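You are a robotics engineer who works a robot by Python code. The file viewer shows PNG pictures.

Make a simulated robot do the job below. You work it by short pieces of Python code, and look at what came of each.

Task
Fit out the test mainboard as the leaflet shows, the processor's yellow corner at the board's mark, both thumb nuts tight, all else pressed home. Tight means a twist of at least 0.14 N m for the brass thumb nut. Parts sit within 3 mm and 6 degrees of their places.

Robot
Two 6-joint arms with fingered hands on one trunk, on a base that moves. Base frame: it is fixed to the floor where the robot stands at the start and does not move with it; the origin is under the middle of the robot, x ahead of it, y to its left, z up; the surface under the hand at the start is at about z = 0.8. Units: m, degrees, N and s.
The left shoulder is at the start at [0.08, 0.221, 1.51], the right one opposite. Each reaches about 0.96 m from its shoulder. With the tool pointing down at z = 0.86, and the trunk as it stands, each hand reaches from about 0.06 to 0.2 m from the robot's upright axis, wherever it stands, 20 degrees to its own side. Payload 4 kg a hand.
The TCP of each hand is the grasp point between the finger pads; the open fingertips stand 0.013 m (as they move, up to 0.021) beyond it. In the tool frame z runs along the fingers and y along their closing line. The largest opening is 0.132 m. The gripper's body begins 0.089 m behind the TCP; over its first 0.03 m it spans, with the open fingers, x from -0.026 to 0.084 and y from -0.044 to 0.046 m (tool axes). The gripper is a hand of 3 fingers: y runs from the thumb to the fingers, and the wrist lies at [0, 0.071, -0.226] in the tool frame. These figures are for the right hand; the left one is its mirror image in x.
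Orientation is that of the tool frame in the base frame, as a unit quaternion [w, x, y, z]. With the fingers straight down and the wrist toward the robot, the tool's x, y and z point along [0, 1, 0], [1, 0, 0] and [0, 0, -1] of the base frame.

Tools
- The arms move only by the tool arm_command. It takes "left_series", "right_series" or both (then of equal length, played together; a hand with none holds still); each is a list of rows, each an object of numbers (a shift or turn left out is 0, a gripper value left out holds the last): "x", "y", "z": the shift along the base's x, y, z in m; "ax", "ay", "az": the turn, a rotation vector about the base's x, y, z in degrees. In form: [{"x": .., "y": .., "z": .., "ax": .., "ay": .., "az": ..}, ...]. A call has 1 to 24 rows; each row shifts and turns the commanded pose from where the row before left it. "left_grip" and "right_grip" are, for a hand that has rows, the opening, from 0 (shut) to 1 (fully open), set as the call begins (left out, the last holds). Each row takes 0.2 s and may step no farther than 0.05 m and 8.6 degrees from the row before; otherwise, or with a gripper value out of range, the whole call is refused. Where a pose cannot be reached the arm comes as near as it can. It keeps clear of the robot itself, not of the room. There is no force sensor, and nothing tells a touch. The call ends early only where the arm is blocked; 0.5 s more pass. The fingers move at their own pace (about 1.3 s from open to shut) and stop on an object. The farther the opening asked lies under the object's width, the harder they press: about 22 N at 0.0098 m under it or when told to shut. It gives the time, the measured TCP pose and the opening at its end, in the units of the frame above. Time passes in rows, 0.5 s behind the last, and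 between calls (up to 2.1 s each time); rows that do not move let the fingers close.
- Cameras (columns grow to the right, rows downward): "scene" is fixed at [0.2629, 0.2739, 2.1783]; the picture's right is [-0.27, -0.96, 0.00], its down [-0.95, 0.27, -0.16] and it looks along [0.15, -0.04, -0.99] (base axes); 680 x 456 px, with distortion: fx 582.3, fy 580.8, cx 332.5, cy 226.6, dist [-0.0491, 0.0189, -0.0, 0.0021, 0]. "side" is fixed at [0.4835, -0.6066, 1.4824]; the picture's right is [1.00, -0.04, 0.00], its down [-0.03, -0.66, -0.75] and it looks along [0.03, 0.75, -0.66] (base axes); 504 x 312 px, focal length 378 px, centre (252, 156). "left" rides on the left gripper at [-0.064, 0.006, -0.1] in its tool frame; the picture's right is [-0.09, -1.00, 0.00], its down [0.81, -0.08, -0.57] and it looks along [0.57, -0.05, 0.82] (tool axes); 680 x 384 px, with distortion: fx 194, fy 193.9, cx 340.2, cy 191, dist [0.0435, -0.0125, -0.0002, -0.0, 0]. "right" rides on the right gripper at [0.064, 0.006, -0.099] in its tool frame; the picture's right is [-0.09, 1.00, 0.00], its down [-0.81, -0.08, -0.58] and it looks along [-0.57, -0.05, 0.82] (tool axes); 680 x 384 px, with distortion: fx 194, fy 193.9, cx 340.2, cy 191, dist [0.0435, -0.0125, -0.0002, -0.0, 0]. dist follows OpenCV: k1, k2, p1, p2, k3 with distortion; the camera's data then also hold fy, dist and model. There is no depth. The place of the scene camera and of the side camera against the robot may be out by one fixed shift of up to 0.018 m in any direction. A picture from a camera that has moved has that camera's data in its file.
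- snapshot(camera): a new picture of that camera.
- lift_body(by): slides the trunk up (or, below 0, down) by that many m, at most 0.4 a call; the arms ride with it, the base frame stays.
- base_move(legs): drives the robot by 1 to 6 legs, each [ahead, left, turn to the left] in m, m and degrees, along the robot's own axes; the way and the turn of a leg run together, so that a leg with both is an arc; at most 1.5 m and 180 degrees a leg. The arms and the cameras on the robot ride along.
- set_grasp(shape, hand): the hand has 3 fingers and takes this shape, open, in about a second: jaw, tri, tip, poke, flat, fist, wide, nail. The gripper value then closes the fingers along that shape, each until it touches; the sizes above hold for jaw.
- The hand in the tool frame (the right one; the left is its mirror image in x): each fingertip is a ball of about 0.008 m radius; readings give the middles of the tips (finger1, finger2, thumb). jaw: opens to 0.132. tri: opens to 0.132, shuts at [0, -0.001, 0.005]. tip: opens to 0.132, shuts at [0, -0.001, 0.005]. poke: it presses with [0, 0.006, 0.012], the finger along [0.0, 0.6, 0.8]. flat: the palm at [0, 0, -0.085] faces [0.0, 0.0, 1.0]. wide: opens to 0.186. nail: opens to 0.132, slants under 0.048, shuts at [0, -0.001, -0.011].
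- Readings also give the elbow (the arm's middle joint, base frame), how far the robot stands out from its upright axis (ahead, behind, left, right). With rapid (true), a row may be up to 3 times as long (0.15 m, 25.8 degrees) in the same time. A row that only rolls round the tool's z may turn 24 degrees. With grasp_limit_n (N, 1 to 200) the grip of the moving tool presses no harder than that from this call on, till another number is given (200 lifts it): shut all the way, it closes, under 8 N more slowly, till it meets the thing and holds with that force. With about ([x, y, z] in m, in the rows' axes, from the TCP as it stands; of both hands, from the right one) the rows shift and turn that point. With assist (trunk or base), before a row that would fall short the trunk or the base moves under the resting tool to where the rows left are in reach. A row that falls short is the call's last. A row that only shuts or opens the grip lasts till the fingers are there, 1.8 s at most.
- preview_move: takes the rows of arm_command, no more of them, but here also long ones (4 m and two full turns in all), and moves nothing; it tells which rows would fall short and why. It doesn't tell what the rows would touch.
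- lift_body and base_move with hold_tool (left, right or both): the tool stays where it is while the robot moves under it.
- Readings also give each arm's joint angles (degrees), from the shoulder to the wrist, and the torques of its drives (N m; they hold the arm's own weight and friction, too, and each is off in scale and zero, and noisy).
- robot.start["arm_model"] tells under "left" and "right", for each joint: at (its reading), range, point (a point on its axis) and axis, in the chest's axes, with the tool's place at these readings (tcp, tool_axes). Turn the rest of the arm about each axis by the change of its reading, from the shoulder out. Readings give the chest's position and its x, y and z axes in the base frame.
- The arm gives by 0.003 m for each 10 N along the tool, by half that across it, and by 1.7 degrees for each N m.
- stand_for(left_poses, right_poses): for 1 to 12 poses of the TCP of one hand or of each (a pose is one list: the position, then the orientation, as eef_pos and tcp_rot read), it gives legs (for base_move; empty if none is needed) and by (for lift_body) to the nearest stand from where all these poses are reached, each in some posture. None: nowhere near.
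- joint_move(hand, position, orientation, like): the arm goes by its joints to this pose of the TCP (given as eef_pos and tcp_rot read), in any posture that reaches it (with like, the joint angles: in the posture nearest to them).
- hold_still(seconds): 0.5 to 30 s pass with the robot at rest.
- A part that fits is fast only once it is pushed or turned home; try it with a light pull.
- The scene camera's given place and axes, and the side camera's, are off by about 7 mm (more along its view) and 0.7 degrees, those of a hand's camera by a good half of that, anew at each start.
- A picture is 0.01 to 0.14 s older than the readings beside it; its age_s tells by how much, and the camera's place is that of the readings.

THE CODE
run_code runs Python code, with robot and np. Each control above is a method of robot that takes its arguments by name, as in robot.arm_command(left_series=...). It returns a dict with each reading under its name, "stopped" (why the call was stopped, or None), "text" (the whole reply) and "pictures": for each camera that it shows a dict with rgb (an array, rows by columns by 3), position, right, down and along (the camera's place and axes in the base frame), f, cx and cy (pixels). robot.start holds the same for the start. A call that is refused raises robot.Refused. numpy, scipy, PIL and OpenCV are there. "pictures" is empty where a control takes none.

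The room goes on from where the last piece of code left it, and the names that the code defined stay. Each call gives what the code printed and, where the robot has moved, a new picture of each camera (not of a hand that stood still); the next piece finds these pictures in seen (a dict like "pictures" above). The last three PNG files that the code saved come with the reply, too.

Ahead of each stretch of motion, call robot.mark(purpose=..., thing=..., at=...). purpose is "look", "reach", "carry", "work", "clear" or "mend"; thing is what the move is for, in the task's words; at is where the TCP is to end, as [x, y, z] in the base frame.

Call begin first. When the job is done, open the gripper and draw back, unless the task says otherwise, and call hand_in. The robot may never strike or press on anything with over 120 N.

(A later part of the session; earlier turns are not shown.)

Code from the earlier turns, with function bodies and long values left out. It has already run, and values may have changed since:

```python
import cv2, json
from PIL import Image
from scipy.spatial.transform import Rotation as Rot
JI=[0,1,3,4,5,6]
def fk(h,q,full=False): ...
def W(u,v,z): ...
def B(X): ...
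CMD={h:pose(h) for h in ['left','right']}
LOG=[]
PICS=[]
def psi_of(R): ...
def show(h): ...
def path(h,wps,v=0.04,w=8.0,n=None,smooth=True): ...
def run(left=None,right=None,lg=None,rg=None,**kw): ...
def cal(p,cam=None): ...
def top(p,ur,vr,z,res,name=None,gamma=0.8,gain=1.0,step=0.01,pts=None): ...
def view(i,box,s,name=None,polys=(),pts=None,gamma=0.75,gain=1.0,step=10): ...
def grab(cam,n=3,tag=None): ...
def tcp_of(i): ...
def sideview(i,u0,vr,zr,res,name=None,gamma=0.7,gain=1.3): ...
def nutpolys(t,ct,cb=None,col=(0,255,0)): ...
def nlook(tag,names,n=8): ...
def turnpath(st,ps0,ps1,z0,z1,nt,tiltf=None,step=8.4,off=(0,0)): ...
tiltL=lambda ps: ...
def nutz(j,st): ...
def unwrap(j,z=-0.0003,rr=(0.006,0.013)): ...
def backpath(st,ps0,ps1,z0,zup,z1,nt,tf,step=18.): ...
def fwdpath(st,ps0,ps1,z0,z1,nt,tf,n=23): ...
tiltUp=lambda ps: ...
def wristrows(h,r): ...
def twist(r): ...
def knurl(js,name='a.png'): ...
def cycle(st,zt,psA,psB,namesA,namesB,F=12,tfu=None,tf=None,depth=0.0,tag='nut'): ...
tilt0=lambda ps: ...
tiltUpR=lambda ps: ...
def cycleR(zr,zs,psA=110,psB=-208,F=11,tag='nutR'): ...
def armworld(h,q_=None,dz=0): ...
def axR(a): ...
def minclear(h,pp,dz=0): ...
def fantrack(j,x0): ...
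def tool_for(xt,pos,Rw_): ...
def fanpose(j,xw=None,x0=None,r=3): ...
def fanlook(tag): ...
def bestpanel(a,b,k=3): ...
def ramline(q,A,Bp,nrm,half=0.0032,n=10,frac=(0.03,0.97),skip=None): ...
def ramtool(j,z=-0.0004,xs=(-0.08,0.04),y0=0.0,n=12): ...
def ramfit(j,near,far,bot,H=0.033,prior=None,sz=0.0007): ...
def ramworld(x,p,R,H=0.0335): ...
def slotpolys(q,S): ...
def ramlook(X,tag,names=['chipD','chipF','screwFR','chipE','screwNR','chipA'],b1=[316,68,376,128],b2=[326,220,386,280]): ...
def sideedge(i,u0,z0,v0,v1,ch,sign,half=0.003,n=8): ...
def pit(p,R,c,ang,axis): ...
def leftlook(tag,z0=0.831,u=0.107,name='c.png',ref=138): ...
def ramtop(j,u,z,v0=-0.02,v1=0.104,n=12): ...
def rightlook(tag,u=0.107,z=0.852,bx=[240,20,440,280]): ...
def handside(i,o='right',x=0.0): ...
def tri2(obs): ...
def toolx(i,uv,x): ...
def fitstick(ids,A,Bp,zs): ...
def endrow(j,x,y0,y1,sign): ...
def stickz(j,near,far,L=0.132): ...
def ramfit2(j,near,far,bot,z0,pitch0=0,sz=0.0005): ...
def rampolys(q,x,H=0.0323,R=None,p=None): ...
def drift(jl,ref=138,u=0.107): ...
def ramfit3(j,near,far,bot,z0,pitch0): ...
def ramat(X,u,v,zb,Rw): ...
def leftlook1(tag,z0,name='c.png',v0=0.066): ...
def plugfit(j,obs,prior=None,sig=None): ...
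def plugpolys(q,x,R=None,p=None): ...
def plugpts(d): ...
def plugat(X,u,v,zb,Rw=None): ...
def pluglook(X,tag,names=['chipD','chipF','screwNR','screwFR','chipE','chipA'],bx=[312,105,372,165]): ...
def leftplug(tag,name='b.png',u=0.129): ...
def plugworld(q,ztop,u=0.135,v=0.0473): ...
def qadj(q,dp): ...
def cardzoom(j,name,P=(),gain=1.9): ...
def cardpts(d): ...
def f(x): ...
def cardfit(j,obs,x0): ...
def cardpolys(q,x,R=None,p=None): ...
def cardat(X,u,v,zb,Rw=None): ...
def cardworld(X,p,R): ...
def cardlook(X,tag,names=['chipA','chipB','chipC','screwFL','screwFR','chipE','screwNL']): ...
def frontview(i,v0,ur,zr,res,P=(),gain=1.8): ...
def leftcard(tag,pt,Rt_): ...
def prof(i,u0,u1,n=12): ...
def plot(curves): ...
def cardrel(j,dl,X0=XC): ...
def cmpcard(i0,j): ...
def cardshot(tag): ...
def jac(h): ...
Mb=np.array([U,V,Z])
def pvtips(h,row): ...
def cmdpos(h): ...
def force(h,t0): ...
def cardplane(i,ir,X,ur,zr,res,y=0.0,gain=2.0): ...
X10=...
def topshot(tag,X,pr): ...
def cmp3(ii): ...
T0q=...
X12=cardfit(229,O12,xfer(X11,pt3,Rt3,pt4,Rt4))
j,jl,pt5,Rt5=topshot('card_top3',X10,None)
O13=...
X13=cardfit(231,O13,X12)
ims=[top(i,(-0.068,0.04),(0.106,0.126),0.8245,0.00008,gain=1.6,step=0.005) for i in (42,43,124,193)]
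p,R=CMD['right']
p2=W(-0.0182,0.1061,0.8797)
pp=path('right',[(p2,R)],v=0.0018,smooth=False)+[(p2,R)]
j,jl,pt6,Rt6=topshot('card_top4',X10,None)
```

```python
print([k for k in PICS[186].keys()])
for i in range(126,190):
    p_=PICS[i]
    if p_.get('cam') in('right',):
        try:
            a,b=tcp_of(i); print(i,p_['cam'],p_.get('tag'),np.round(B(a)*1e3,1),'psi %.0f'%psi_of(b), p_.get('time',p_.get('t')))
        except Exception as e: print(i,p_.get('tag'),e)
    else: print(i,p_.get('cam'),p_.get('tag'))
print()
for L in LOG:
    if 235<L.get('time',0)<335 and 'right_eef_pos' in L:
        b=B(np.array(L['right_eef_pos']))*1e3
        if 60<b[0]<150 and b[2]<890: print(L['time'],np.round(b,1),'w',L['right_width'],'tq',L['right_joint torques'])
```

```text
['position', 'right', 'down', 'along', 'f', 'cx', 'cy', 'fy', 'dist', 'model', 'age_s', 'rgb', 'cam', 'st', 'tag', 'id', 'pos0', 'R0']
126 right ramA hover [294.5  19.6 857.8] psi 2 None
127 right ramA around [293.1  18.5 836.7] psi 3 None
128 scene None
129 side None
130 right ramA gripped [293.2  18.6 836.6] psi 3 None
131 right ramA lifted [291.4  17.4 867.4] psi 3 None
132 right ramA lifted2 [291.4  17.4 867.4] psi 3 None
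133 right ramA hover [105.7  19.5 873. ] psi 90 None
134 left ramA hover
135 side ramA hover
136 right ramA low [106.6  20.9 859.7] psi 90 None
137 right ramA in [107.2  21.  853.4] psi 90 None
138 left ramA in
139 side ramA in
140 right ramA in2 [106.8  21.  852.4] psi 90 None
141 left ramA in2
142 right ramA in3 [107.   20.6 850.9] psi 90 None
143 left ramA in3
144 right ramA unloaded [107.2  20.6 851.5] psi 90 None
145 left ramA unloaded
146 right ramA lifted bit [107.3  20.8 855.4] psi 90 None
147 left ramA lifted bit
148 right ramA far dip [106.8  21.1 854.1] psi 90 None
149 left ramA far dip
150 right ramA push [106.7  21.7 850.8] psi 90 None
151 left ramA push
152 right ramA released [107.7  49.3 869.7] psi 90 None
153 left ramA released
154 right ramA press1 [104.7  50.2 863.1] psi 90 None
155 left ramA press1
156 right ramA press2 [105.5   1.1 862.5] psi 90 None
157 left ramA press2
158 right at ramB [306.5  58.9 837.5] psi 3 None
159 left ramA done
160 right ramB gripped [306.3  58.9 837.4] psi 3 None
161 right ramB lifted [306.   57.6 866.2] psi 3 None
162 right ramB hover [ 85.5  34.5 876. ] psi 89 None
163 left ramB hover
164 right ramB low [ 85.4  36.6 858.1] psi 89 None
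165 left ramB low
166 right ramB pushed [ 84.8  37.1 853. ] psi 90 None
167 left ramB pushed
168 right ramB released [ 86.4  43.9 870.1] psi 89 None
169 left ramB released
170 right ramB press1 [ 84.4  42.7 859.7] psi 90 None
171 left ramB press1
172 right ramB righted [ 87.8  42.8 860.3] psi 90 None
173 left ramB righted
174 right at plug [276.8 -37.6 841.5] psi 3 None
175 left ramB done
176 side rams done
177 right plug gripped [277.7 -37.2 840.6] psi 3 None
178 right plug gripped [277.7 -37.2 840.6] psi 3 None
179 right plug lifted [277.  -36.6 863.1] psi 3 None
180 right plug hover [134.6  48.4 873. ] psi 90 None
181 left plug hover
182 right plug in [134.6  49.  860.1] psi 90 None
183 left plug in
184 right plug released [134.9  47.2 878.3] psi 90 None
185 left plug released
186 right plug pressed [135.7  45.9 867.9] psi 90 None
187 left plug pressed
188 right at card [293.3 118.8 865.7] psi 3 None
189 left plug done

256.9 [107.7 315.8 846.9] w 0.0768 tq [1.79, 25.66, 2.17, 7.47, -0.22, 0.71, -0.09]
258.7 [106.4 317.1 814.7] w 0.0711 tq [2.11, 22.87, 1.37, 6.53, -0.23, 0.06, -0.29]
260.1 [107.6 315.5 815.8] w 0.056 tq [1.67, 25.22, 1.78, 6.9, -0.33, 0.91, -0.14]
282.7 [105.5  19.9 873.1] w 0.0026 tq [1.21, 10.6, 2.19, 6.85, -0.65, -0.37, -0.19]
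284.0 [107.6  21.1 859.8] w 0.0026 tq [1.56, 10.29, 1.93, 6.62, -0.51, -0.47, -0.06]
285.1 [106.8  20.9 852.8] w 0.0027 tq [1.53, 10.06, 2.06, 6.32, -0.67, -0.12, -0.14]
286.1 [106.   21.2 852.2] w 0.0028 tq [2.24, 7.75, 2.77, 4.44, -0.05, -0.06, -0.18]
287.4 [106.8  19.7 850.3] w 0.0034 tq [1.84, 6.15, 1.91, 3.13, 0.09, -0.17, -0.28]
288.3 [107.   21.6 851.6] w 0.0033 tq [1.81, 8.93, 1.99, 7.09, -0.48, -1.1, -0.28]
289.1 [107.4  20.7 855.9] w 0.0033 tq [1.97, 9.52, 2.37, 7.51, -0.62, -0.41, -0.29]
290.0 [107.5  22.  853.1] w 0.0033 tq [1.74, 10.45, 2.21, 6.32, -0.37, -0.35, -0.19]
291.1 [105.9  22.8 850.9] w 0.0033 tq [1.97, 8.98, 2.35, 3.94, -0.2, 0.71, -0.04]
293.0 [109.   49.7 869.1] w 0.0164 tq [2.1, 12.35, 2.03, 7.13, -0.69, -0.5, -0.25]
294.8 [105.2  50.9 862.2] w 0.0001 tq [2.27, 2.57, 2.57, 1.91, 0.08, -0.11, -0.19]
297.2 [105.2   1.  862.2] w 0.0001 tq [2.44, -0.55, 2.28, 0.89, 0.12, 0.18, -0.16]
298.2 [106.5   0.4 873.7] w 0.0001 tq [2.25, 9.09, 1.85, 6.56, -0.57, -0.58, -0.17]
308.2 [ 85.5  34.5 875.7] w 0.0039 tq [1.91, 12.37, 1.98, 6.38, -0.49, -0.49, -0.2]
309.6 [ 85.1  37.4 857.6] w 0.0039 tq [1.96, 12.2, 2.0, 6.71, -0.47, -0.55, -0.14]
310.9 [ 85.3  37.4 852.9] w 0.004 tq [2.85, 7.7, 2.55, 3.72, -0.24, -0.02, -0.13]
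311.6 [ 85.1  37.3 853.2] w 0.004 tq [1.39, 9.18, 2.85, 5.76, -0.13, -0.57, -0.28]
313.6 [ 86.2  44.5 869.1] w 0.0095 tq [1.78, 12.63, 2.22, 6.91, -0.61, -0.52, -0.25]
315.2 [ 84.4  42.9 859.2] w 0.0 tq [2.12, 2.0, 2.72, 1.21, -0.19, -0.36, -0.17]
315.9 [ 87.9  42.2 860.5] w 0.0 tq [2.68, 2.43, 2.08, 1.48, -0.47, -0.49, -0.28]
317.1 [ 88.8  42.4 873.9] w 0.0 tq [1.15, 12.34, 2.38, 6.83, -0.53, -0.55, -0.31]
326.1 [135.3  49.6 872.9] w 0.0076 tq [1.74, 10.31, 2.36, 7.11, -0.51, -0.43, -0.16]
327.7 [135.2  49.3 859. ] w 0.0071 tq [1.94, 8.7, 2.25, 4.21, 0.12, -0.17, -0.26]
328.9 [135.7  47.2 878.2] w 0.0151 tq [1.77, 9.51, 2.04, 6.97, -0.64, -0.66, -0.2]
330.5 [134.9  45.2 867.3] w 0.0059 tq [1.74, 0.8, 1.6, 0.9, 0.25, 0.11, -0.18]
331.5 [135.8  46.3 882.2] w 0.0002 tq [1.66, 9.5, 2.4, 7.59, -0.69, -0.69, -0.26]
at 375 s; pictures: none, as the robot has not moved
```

```python
for L in LOG:
    if L.get('time',0) in (294.8,297.2,315.2,315.9,330.5):
        R_=Rot.from_quat(np.roll(L['right_tcp_rot'],-1)).as_matrix(); tp=np.array(L['right_eef_pos'])+np.array(L['right_fingertips'])@R_.T
        print(L['time'],L['right_fingertips'],'zax',np.round(Mb@R_[:,2],3),'tips',np.round([B(x)*1e3 for x in tp],1).tolist())
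for i in (157,159,173,175,187,189): print(i,np.round(B(np.array(cal(i)['position']))*1e3))
Image.fromarray(np.vstack([np.hstack([PICS[i]['rgb'].astype(np.uint8) for i in (159,175)]),np.hstack([PICS[i]['rgb'].astype(np.uint8) for i in (187,189)])])).save('a.png')
```

```text
294.8 [[0.0119, 0.0048, 0.0047], [-0.0114, 0.0048, 0.0045], [0.0001, -0.0058, 0.0038]] zax [-0.07   0.004 -0.998] tips [[100.0, 39.1, 857.8], [100.2, 62.4, 858.1], [110.7, 50.7, 858.0]]
297.2 [[0.0119, 0.0006, 0.0033], [-0.0124, 0.0011, 0.0028], [-0.0005, -0.0021, 0.0007]] zax [-0.072  0.007 -0.997] tips [[104.3, -10.8, 858.9], [104.0, 13.5, 859.6], [107.2, 1.5, 861.4]]
315.2 [[0.012, 0.0081, 0.0051], [-0.0123, 0.0077, 0.0051], [-0.0007, -0.0048, 0.0043]] zax [-0.07   0.008 -0.998] tips [[75.9, 30.9, 854.6], [76.3, 55.2, 854.7], [88.8, 43.6, 854.6]]
315.9 [[0.012, 0.0079, 0.0041], [-0.0123, 0.0077, 0.0051], [-0.0007, -0.0048, 0.0043]] zax [-0.07   0.008 -0.998] tips [[79.8, 30.2, 856.9], [79.9, 54.5, 856.0], [92.4, 42.9, 855.9]]
330.5 [[0.0116, 0.0096, 0.0047], [-0.0123, 0.0092, 0.0045], [0.0, -0.0098, 0.0036]] zax [-0.068  0.006 -0.998] tips [[124.9, 33.6, 863.2], [125.5, 57.5, 863.5], [144.4, 45.1, 863.0]]
157 [-218.  -60. 1036.]
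159 [-218.  -60. 1036.]
173 [-218.  -60. 1036.]
175 [-218.  -60. 1036.]
187 [-218.  -60. 1036.]
189 [-218.  -60. 1036.]
at 375 s; pictures: a.png
```

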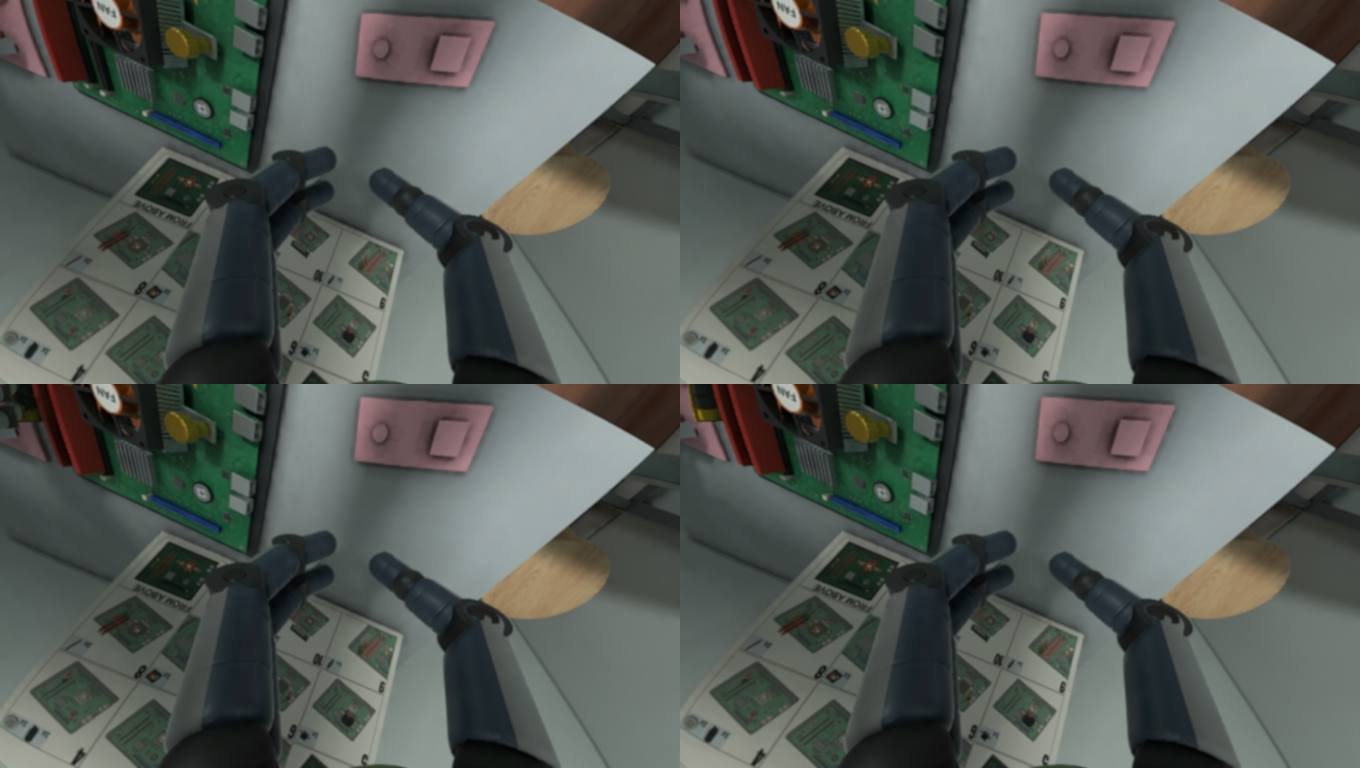

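```python
ids=(162,168,180,184,189,192,225,226)
ims=[]
for i in ids:
    im=top(i,(0.07,0.125),(-0.035,0.12),0.849,0.00016,gain=1.6,step=0.005); cv2.putText(im,str(i),(150,40),0,0.7,(255,255,255),2); ims.append(im)
    print(i,np.round(B(np.array(cal(i)['position']))*1e3))
Image.fromarray(np.hstack(ims[:4])).save('a.png'); Image.fromarray(np.hstack(ims[4:])).save('b.png')
```

```text
162 [ 89. -29. 972.]
168 [ 89. -20. 966.]
180 [139. -15. 969.]
184 [138. -17. 974.]
189 [-218.  -60. 1036.]
192 [-78. 105. 990.]
225 [ -84.   98. 1002.]
226 [-219.  -60. 1037.]
at 375 s; pictures: a.png, b.png
```

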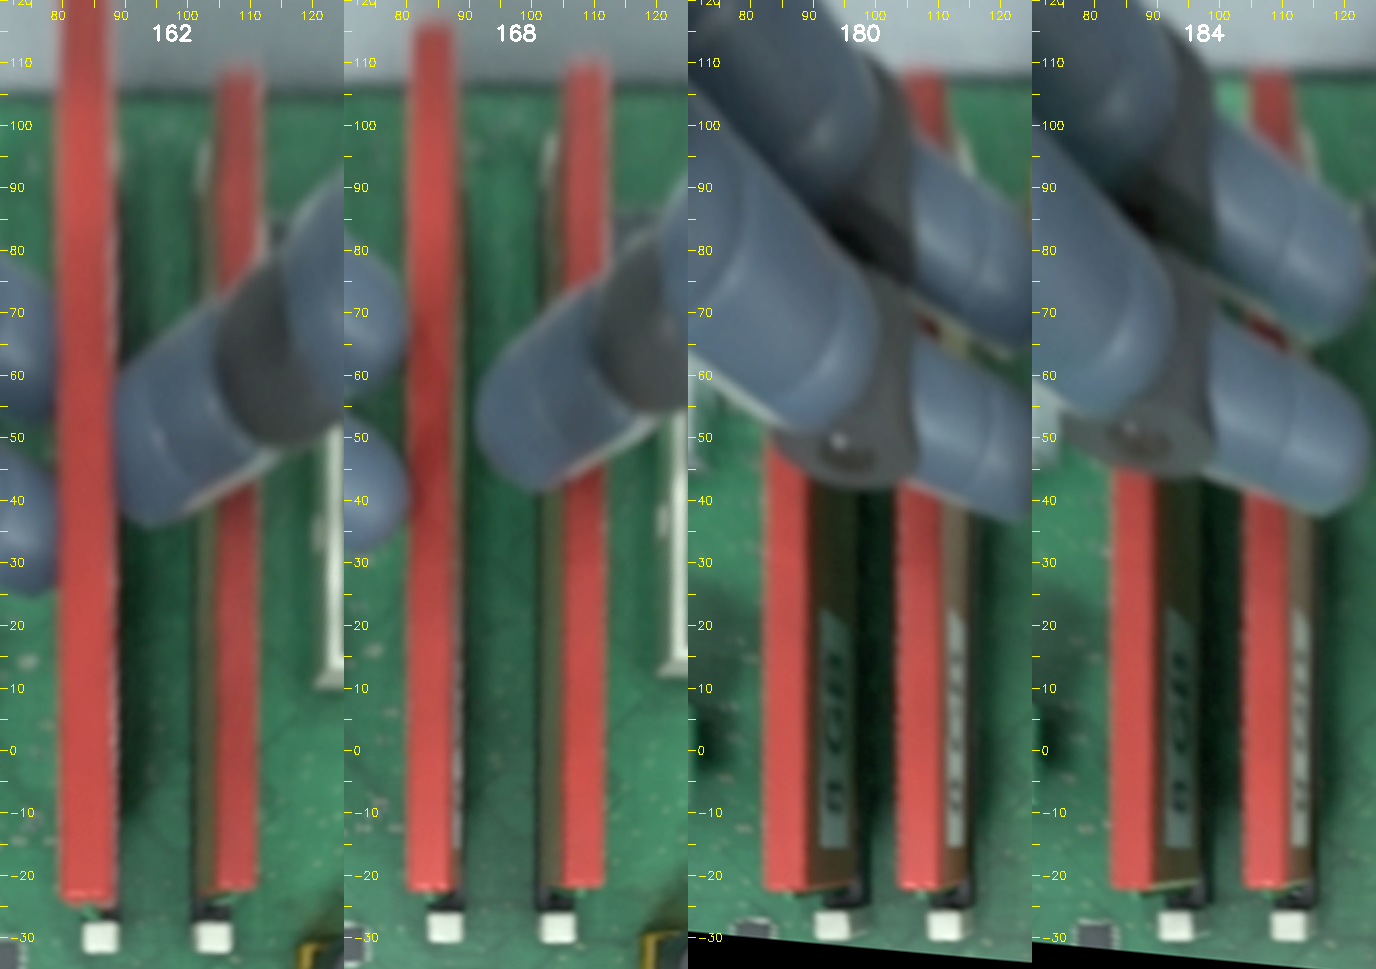

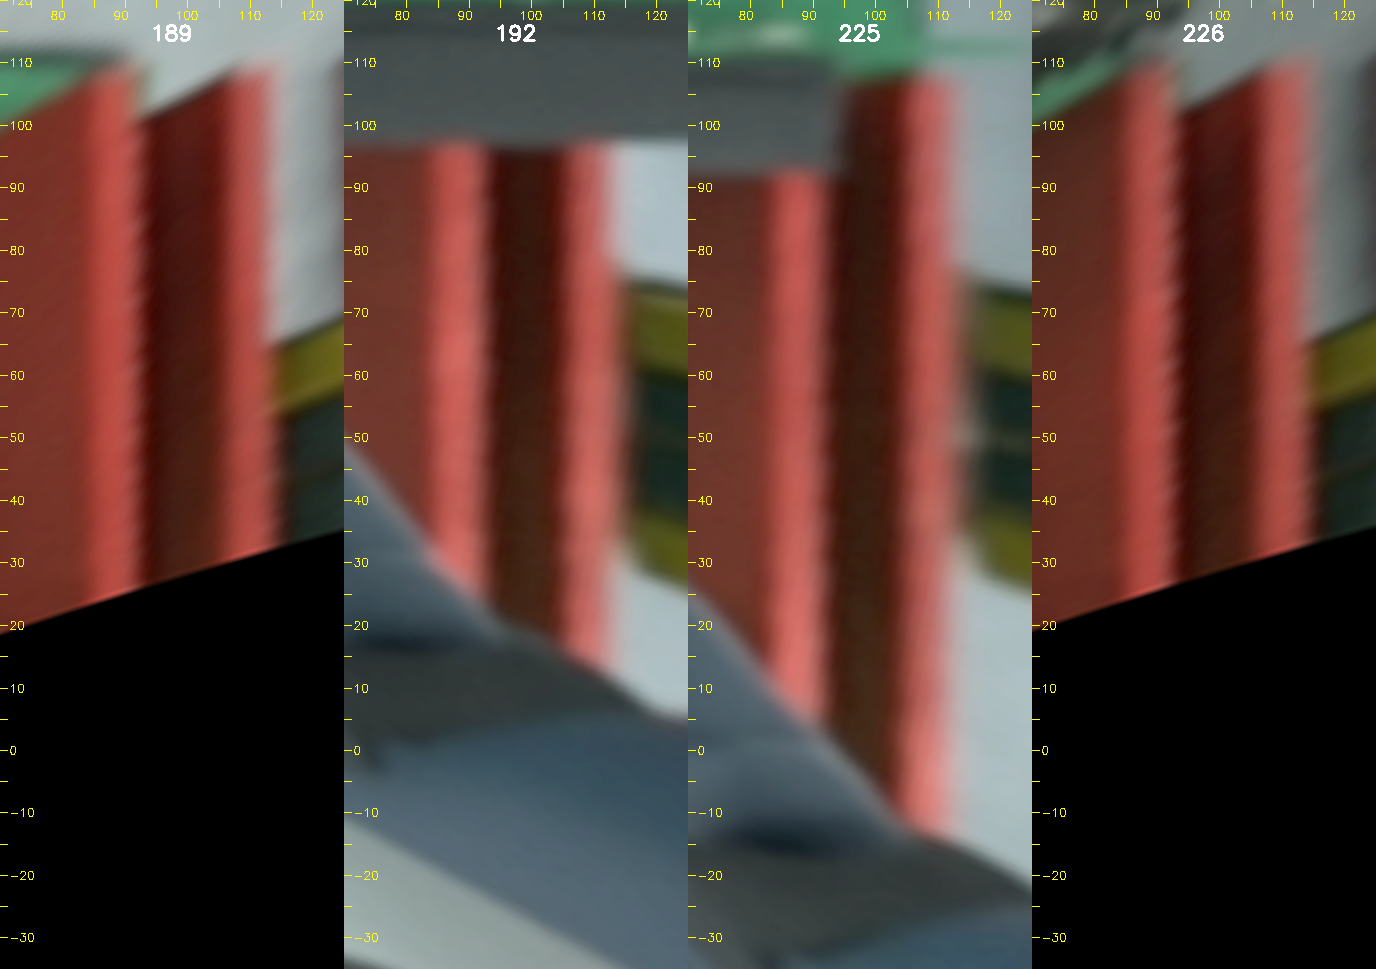

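```python
ims=[sideview(i,0.129,(0.02,0.1),(0.825,0.895),0.00016,None,gain=1.6) for i in (181,183,185,187,189,226)]
for im,i in zip(ims,(181,183,185,187,189,226)): cv2.putText(im,str(i),(150,40),0,0.7,(255,255,255),2)
Image.fromarray(np.vstack([np.hstack(ims[:3]),np.hstack(ims[3:])])).save('a.png')
ims=[view(i,np.array([280,100,420,270]),4,None,step=20,gain=1.6) for i in (180,182,184)]
Image.fromarray(np.hstack(ims)).save('b.png')
js=grab('side',n=8,tag='all in')
ims=[view(i,np.array([265,160,335,205]),13,None,step=10,gain=1.6) for i in (176,js)]
Image.fromarray(np.hstack(ims)).save('c.png')
```

```text
at 375 s; pictures: a.png, b.png, c.png
```

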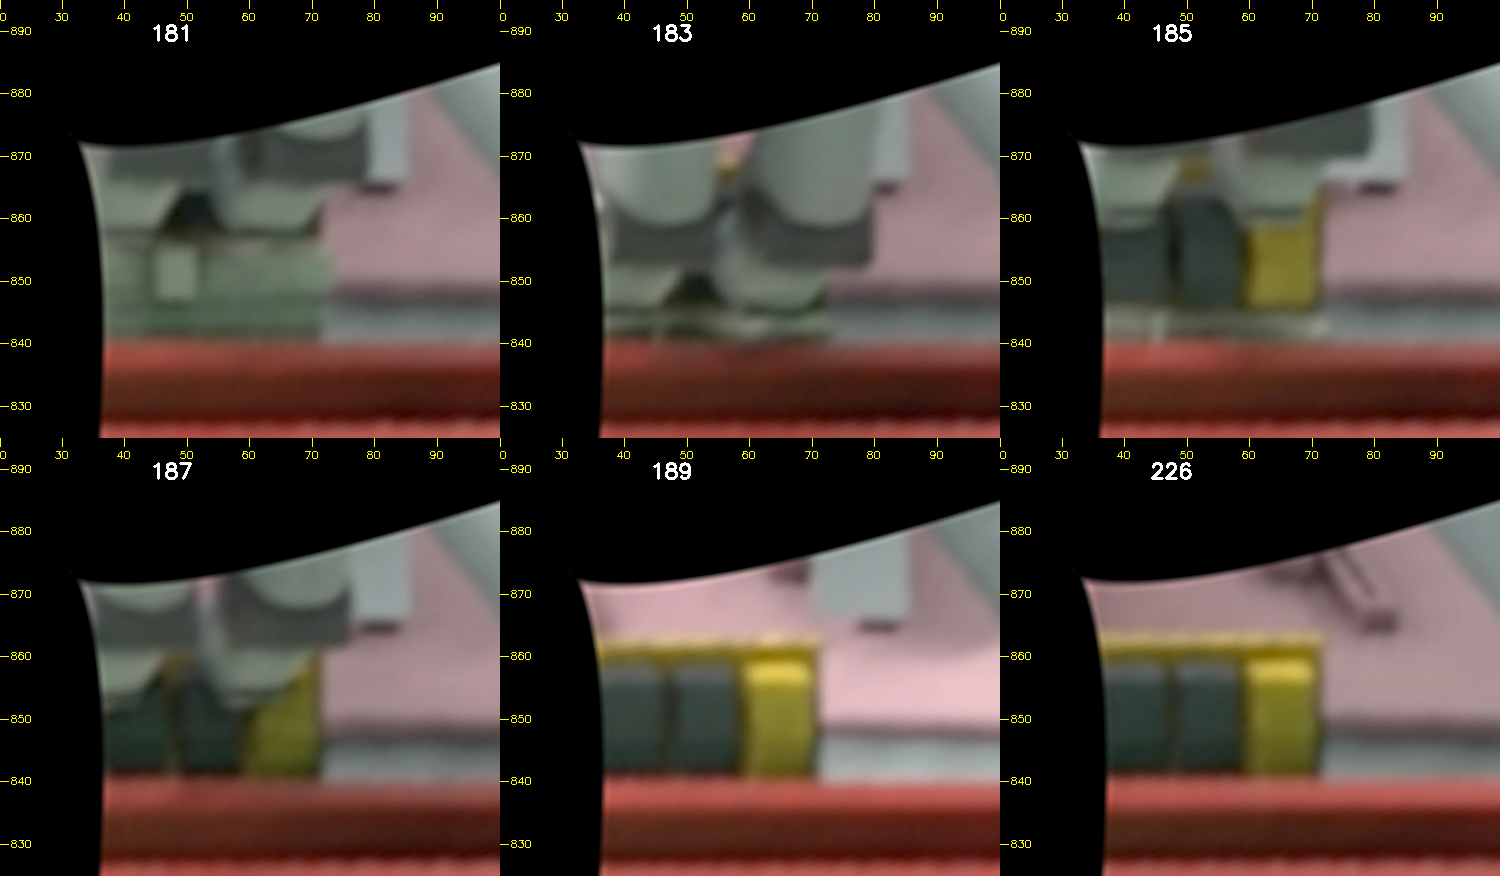

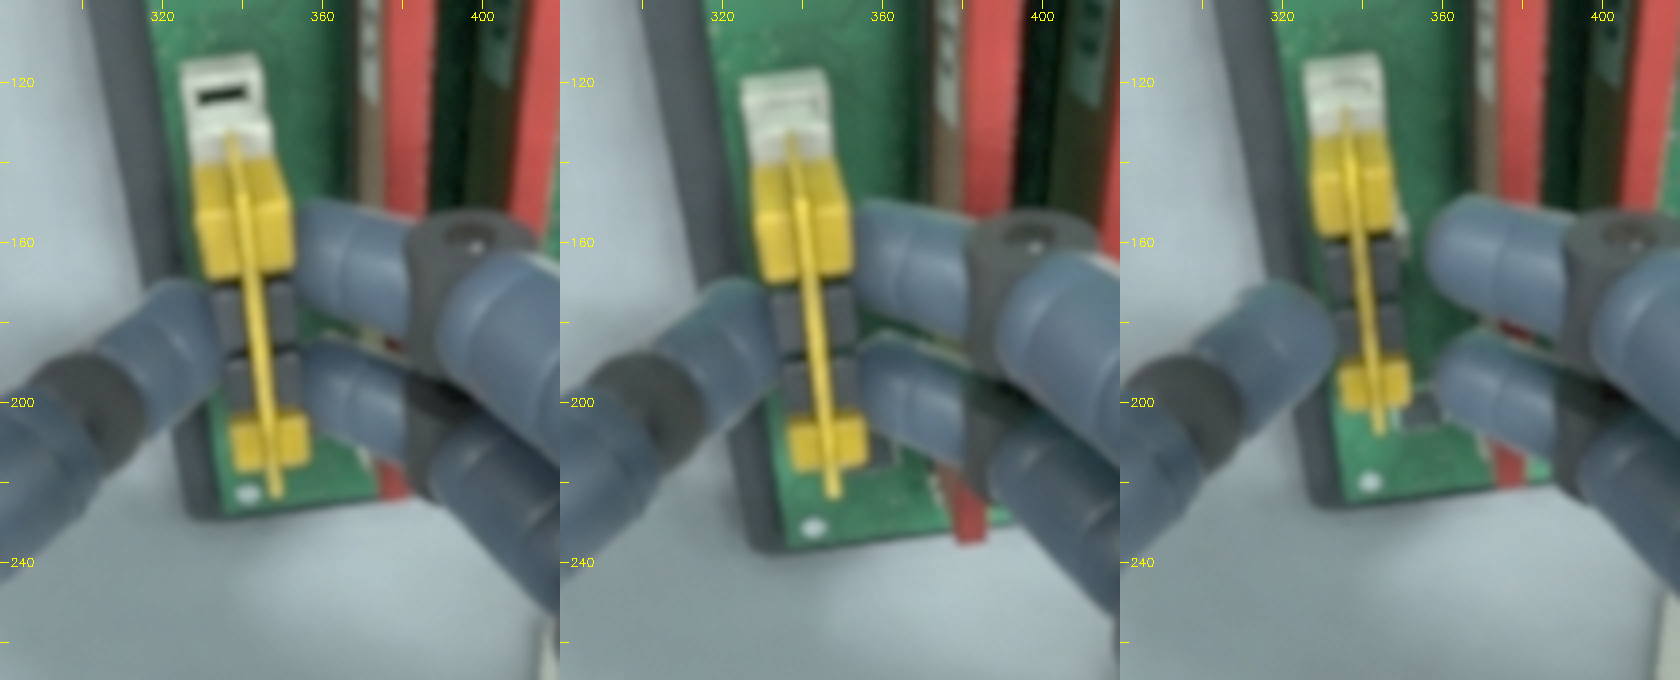

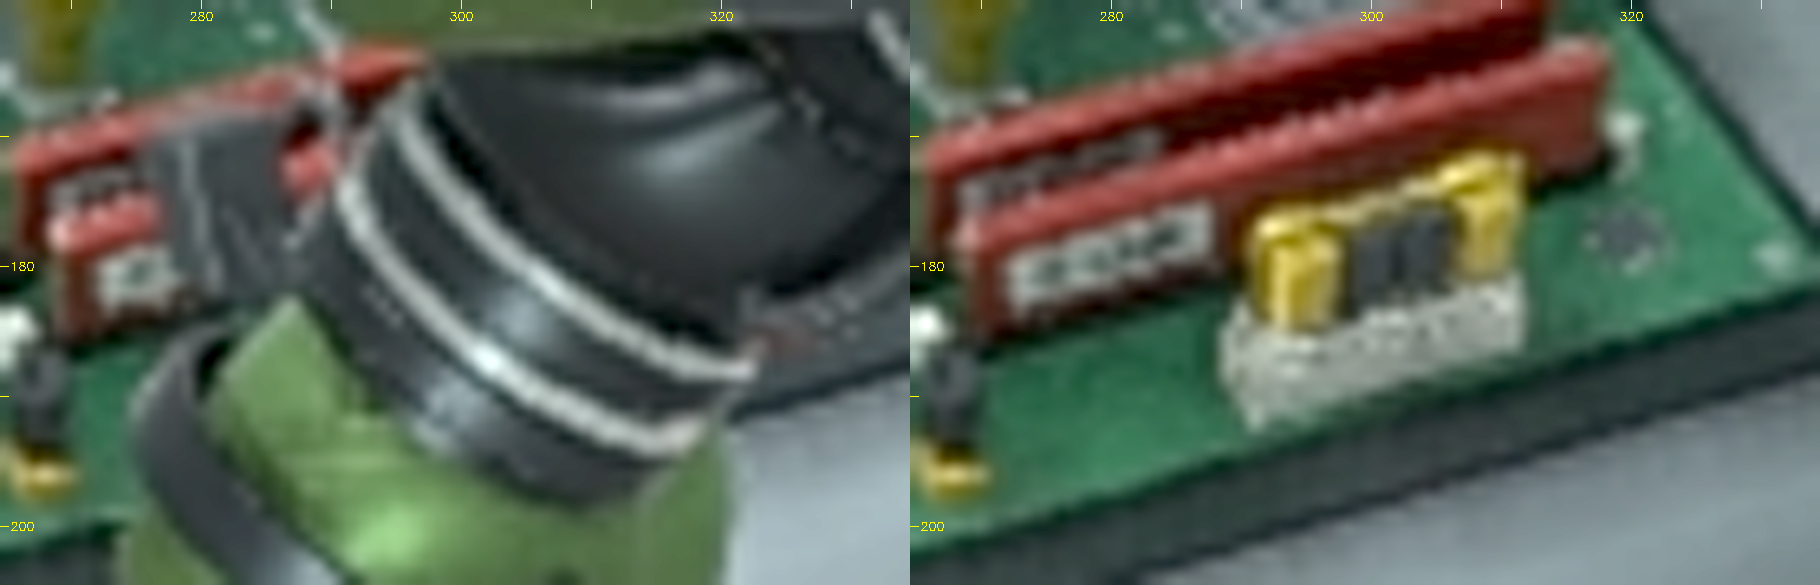

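```python
ims=[view(i,np.array([315,100,360,165]),10,None,step=5,gain=1.15,gamma=1.2) for i in (179,180,184,186)]
Image.fromarray(np.hstack(ims)).save('a.png')
def force_at(L,L0,h='right'):
    q=np.array(L[h+'_joint angles'])[JI]; A=np.array(L['chest axes']); J=[]; p0,R0=fk(h,q)
    for i in range(len(q)):
        d=q.copy(); d[i]+=0.01; p1,R1=fk(h,d); J.append(A.T@(p1-p0)/np.radians(0.01))
    J=np.array(J); dt=(np.array(L[h+'_joint torques'])-np.array(L0[h+'_joint torques']))[JI]
    return np.round(Mb@np.linalg.lstsq(J,dt,rcond=None)[0],1)
LT={L['time']:L for L in LOG if 'right_joint torques' in L}
for a,b in ((287.4,284.0),(291.1,284.0),(294.8,284.0),(297.2,298.2),(310.9,309.6),(315.2,309.6),(315.9,309.6),(327.7,326.1),(330.5,326.1)): print(a,force_at(LT[a],LT[b]))
for i in (190,191): print(i,B(tcp_of(i)[0])*1e3)
ims=[view(i,np.array([250,60,430,290]),4,None,step=20,gain=1.3) for i in (174,179)]
Image.fromarray(np.hstack(ims)).save('b.png')
view(js,np.array([275,190,420,312]),10,'c.png',step=10,gain=1.3);
```

```text
287.4 [  0.6  -0.3 -11.4]
291.1 [ -0.7   4.  -13.3]
294.8 [  2.5  -1.9 -14.6]
297.2 [  2.7  -3.8 -17.3]
310.9 [  2.1   0.7 -11. ]
315.2 [  3.3  -4.2 -15.7]
315.9 [  4.5  -3.7 -14.3]
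327.7 [ -0.5   2.1 -10.4]
330.5 [  1.4  -3.1 -19. ]
190 [292.0987 121.1668 865.7485]
191 [291.9916 120.7819 885.9452]
at 375 s; pictures: a.png, b.png, c.png
```

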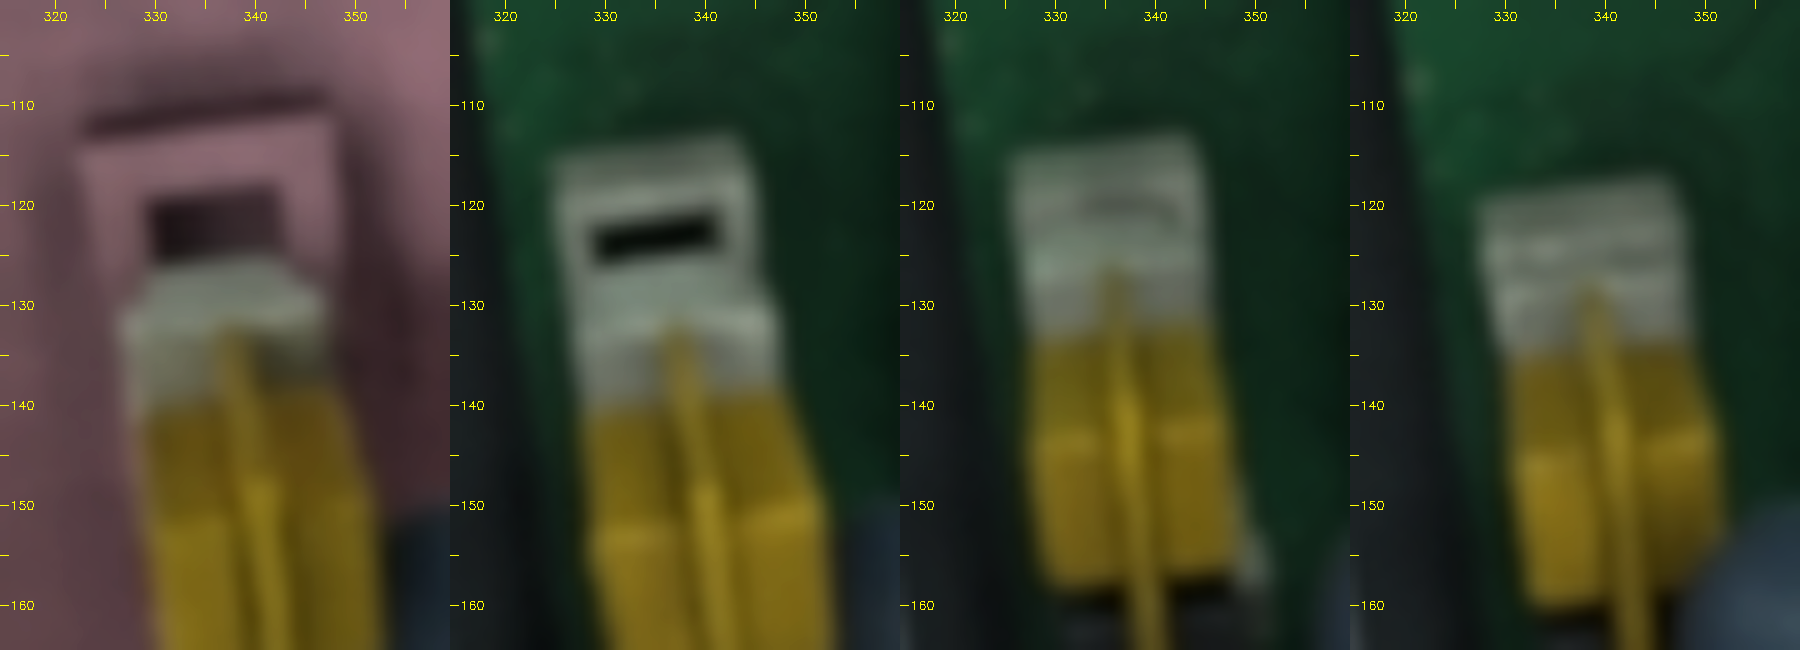

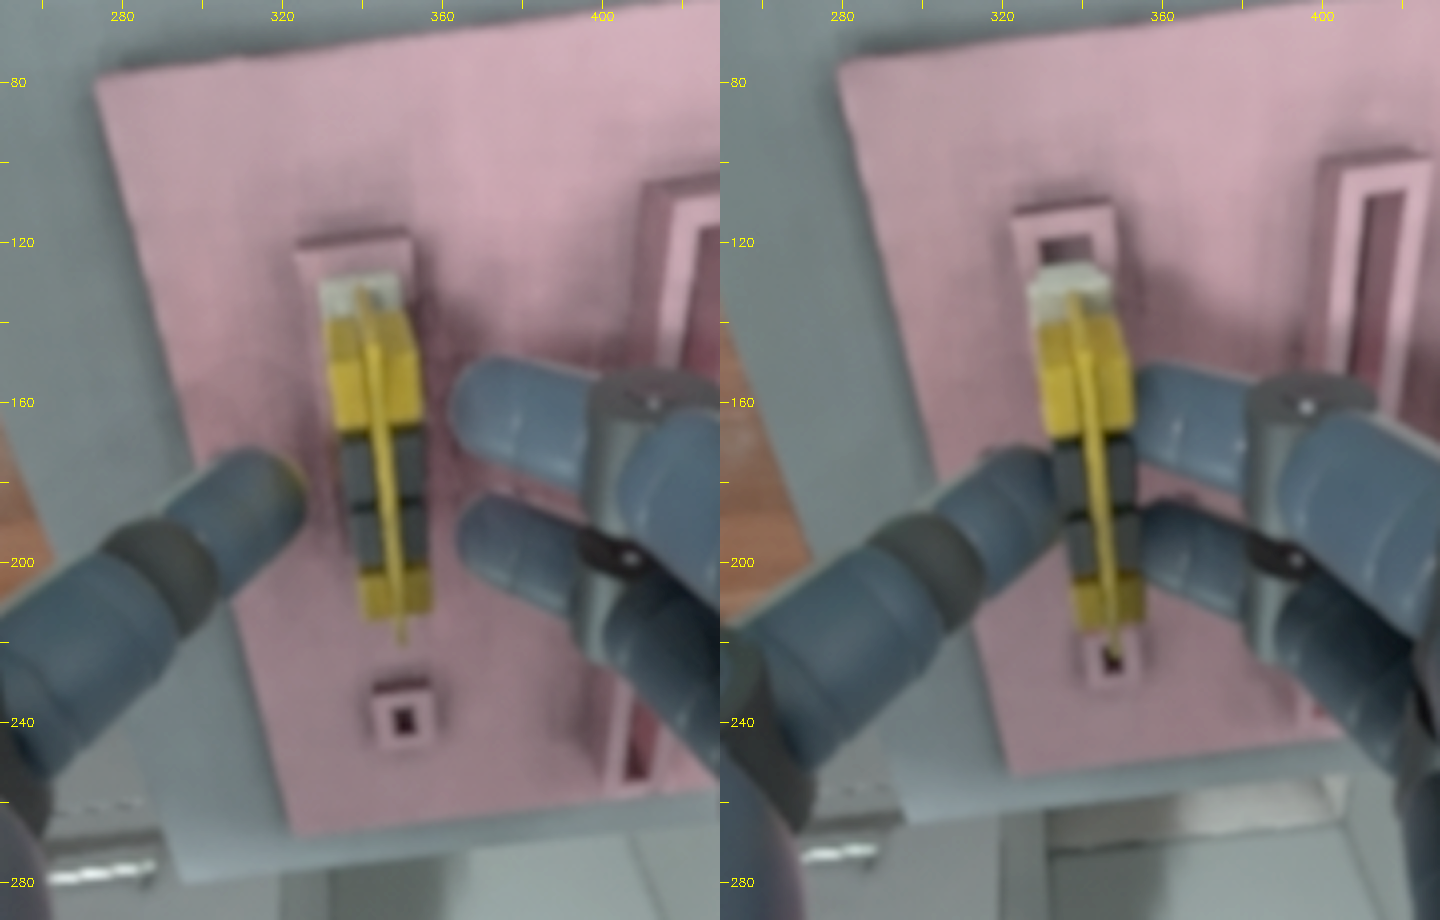

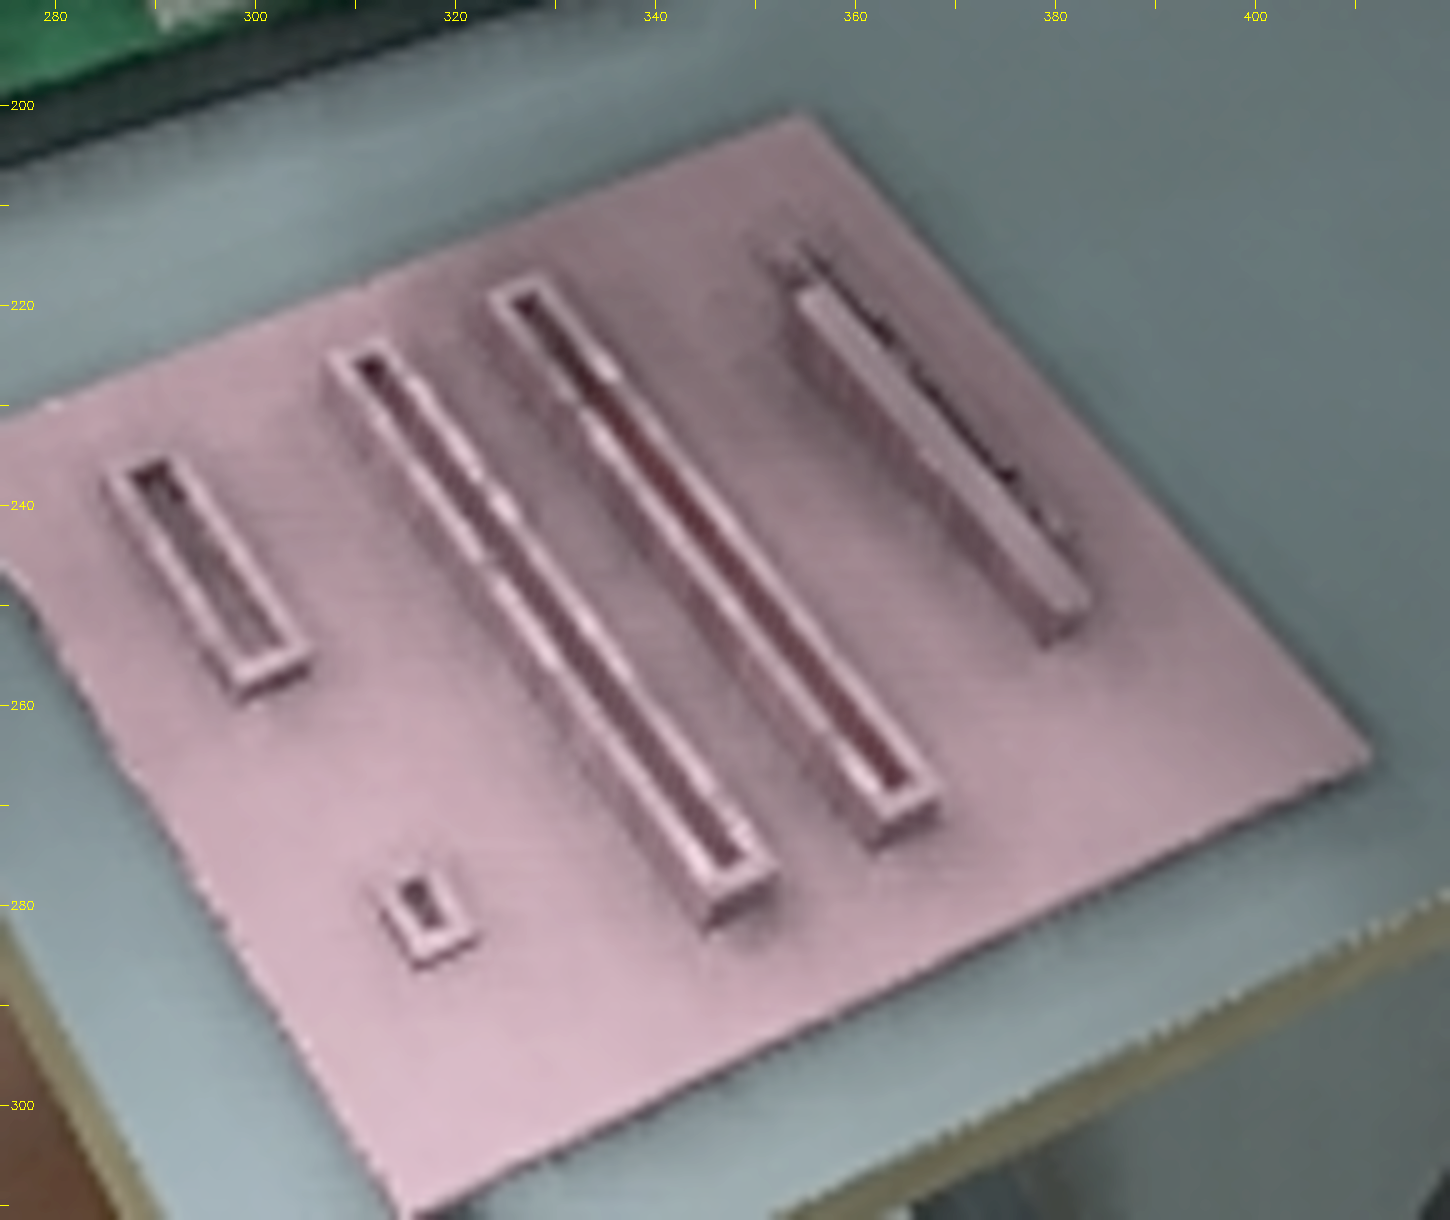

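```python
ids=(151,153,155,157,159)
ims=[sideview(i,0.1035,(0.03,0.125),(0.812,0.862),0.00015,None,gain=1.8) for i in ids]
for im,i in zip(ims,ids): cv2.putText(im,str(i),(150,40),0,0.7,(255,255,255),2)
ims.append(np.zeros_like(ims[0]))
Image.fromarray(np.vstack([np.hstack(ims[:3]),np.hstack(ims[3:])])).save('a.png')
ids=(167,169,171,173,175,226)
ims=[sideview(i,0.0826,(0.03,0.125),(0.812,0.862),0.00015,None,gain=1.8) for i in ids]
for im,i in zip(ims,ids): cv2.putText(im,str(i),(150,40),0,0.7,(255,255,255),2)
Image.fromarray(np.vstack([np.hstack(ims[:3]),np.hstack(ims[3:])])).save('b.png')
```

```text
at 375 s; pictures: a.png, b.png
```

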